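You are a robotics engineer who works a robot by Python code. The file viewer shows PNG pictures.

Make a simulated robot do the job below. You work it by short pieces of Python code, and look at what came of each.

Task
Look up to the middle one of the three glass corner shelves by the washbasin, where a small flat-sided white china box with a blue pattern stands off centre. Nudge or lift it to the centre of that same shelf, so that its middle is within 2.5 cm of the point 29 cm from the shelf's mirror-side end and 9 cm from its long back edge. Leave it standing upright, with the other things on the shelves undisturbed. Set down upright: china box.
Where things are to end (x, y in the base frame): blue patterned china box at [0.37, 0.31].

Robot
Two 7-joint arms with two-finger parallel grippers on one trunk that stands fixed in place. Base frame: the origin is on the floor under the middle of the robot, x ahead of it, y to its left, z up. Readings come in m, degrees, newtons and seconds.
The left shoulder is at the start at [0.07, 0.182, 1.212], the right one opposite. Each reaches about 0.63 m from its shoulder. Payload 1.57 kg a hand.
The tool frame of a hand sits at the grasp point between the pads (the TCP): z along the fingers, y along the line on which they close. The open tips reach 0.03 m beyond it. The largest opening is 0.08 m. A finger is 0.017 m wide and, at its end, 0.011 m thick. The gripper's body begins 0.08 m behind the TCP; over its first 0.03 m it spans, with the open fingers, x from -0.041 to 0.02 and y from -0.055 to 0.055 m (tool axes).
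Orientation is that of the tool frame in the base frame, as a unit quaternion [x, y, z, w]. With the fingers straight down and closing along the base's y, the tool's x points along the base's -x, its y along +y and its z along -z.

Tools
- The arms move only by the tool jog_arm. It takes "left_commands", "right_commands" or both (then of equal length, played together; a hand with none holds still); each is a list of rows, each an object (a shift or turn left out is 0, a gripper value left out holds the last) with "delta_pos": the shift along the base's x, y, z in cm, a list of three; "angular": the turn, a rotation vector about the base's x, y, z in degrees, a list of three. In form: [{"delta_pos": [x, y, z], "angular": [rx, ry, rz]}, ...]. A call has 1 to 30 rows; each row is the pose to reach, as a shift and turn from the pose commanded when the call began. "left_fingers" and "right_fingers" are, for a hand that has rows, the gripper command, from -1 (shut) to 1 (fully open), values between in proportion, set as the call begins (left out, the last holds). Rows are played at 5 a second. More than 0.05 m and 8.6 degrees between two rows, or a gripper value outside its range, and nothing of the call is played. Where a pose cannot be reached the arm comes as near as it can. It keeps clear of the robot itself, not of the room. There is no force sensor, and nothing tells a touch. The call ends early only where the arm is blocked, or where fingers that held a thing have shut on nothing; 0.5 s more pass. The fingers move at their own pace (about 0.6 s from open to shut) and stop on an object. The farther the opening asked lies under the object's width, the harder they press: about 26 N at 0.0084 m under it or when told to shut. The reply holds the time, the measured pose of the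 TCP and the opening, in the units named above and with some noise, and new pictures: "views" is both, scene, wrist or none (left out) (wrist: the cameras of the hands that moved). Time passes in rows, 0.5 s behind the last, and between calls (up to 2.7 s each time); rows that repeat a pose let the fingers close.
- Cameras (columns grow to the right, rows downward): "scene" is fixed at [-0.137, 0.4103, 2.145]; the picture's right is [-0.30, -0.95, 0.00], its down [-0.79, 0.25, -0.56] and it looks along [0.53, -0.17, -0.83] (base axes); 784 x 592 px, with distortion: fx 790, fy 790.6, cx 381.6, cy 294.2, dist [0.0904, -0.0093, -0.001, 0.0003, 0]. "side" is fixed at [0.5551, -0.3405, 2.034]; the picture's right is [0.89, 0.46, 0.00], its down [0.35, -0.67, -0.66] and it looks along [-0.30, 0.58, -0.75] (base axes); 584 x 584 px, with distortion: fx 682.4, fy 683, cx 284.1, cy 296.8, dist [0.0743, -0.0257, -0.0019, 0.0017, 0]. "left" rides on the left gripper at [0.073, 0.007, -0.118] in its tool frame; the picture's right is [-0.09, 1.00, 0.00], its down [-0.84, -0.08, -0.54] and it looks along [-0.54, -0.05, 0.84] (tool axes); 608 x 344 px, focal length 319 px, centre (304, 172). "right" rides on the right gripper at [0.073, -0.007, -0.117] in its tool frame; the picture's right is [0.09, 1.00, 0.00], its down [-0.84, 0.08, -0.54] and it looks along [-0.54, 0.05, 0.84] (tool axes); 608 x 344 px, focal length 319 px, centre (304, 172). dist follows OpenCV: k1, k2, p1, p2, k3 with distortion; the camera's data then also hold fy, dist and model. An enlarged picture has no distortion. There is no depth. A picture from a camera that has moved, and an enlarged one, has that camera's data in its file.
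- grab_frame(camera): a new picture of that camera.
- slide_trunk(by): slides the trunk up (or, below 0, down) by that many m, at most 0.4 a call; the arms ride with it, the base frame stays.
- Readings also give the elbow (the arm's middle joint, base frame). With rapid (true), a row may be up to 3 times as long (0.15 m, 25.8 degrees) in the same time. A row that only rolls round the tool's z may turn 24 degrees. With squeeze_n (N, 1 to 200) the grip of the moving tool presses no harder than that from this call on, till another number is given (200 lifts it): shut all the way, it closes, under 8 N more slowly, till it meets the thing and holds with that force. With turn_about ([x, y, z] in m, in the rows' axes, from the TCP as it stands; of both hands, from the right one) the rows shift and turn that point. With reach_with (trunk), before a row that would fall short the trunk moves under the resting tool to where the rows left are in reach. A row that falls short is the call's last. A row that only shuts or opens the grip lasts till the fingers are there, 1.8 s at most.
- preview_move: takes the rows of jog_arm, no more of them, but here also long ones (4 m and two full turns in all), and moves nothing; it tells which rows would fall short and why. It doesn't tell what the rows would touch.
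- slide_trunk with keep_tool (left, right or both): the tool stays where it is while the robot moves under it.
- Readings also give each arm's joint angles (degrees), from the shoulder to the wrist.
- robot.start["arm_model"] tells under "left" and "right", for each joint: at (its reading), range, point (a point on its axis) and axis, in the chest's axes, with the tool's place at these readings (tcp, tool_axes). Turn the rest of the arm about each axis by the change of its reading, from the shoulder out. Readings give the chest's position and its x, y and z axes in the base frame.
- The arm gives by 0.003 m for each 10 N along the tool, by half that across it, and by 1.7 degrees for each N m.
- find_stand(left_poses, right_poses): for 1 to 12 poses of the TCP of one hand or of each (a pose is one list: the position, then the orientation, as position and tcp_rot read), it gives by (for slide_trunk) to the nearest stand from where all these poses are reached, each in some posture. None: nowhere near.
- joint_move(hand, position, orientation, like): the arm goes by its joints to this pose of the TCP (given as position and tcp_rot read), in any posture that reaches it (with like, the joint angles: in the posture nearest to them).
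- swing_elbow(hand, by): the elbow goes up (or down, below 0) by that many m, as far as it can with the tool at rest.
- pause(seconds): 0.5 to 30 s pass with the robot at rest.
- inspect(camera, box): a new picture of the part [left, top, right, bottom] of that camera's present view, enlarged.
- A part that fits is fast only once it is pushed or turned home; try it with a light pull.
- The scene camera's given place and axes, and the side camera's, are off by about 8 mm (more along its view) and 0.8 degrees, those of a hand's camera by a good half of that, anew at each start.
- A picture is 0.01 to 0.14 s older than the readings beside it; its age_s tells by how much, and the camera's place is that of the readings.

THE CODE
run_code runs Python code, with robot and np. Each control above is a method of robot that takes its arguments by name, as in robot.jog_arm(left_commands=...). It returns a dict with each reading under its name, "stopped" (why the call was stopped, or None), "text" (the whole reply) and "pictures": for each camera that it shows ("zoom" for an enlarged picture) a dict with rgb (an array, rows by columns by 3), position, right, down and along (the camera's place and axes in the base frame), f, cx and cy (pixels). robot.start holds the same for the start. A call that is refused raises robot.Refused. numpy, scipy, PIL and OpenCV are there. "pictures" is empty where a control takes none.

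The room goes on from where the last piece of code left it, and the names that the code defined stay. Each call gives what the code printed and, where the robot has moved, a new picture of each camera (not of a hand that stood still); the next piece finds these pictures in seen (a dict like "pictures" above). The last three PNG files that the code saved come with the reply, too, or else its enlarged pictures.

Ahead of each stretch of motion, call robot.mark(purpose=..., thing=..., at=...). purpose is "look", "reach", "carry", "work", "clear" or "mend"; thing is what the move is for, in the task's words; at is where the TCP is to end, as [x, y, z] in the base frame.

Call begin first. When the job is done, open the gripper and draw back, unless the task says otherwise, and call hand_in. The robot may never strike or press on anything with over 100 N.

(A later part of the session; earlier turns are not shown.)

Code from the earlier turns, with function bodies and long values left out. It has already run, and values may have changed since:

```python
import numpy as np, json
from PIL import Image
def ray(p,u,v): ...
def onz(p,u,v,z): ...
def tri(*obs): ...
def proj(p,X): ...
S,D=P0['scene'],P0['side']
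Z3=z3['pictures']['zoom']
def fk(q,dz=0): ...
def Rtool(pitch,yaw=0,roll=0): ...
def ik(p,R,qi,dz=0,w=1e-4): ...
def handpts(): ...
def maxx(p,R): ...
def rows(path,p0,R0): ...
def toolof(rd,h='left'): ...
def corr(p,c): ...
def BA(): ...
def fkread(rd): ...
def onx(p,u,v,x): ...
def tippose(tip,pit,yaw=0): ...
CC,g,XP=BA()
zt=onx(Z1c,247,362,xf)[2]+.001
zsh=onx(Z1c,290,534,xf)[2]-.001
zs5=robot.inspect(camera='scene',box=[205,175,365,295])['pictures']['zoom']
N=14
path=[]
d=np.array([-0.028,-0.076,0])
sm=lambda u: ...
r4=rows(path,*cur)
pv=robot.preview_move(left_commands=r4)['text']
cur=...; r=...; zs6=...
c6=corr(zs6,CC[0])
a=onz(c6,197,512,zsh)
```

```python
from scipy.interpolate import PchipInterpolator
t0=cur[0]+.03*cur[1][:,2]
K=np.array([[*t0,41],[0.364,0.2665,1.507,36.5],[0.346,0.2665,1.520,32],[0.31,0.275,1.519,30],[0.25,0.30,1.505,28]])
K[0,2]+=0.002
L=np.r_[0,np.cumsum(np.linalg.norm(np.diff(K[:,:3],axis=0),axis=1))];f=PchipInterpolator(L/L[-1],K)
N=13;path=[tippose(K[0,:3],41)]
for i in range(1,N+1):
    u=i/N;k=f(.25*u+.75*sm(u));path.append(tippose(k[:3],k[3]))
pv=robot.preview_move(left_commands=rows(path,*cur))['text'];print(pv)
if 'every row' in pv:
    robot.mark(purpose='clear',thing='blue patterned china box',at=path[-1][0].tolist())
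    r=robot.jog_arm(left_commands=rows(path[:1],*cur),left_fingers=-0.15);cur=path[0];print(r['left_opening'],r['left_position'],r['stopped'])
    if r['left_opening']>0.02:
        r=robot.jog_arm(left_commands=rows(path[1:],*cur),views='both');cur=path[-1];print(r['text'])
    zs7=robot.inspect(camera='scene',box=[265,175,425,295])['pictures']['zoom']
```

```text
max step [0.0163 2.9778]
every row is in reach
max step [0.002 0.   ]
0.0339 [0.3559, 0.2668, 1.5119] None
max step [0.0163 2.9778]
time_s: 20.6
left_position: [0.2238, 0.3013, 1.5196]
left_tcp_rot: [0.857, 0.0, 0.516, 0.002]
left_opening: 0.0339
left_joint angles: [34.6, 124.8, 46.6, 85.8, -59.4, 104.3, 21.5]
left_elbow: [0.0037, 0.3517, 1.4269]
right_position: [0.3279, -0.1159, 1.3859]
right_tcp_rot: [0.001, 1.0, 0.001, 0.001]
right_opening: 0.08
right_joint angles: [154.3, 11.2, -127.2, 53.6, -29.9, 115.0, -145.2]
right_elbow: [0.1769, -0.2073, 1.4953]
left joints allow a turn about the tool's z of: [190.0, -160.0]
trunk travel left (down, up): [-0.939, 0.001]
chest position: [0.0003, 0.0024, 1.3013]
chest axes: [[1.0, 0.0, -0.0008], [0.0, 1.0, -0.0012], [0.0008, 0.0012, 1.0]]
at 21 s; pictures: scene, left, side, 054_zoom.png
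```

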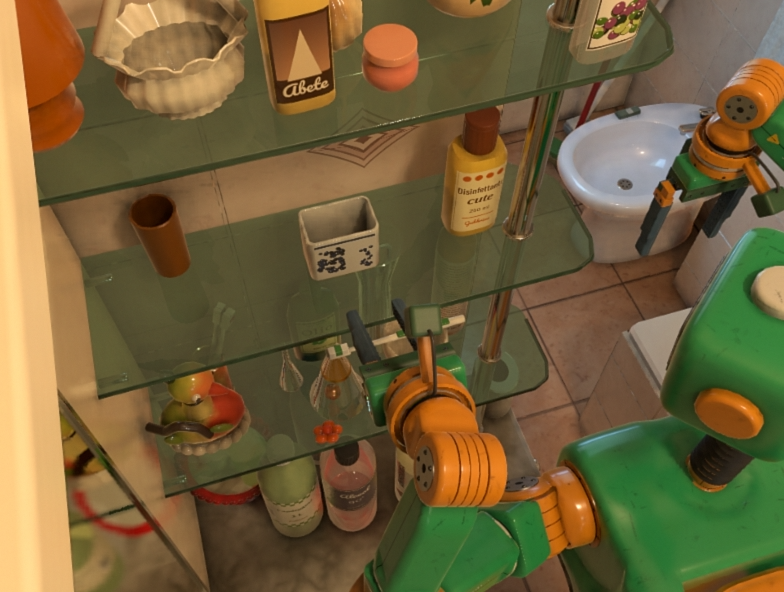

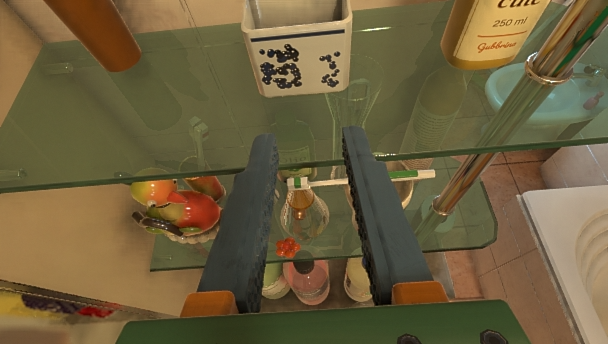

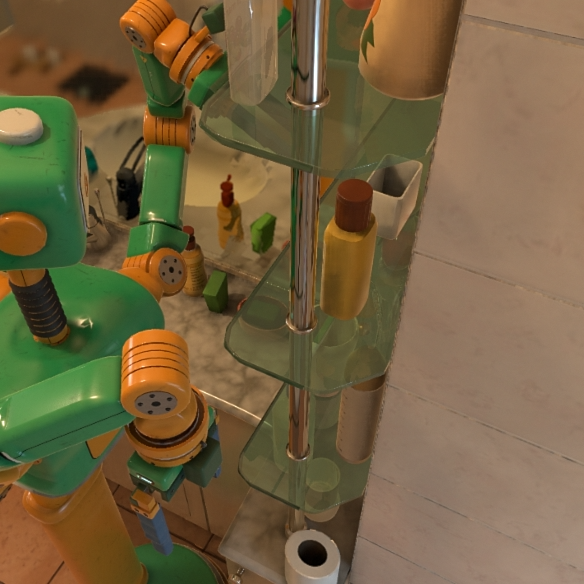

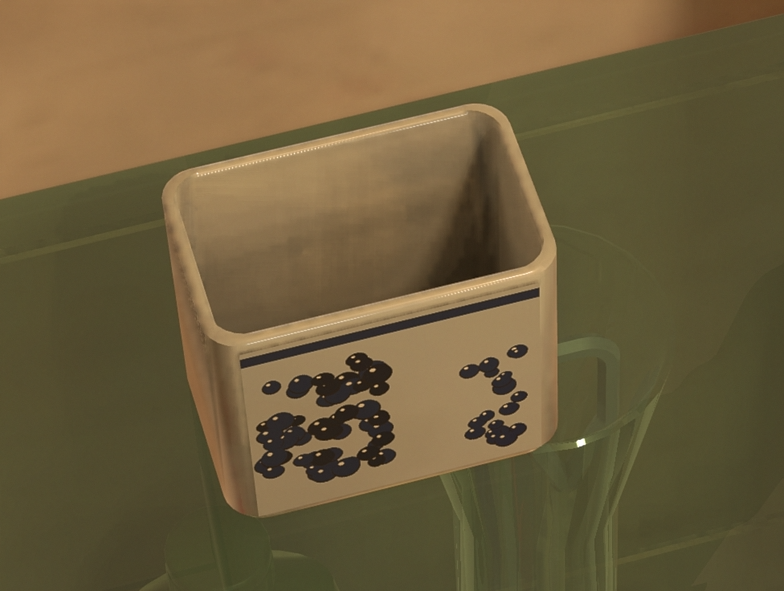

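```python
c7=corr(zs7,CC[0])
Q=np.array([onz(c7,u,v,zt) for u,v in[(238,343),(535,272),(188,170),(470,103)]]);m=Q.mean(0);print(Q,'middle',m,'off',np.hypot(m[0]-.37,m[1]-.31))
print('foot',onz(c7,260,516,zsh),onz(c7,538,449,zsh))
bl=onz(corr(Z3,CC[0]),118,272,zsh);print('from back edge',bl[0]-m[0],'from visible mirror-side end',bl[1]-m[1])
a=S['rgb'].astype(int);b=seen['scene']['rgb'].astype(int)
Image.fromarray(np.clip(np.abs(a-b)*3,0,255).astype('uint8')).save('diff.png')
```

```text
[[0.3458 0.3368 1.5047]
 [0.3456 0.2717 1.5047]
 [0.3944 0.3355 1.5047]
 [0.3947 0.2718 1.5047]] middle [0.3701 0.3039 1.5047] off 0.006068371852127967
foot [0.3465 0.3363 1.4394] [0.3458 0.2715 1.4394]
from back edge 0.08190190745302395 from visible mirror-side end 0.2753993750293253
at 21 s; pictures: diff.png
```

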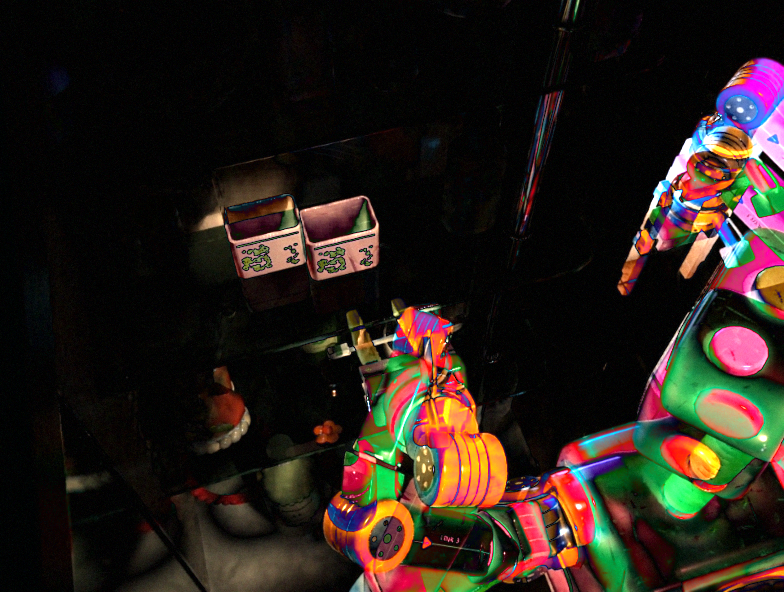

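Request:
hand_in()

```text
Handed in.
```

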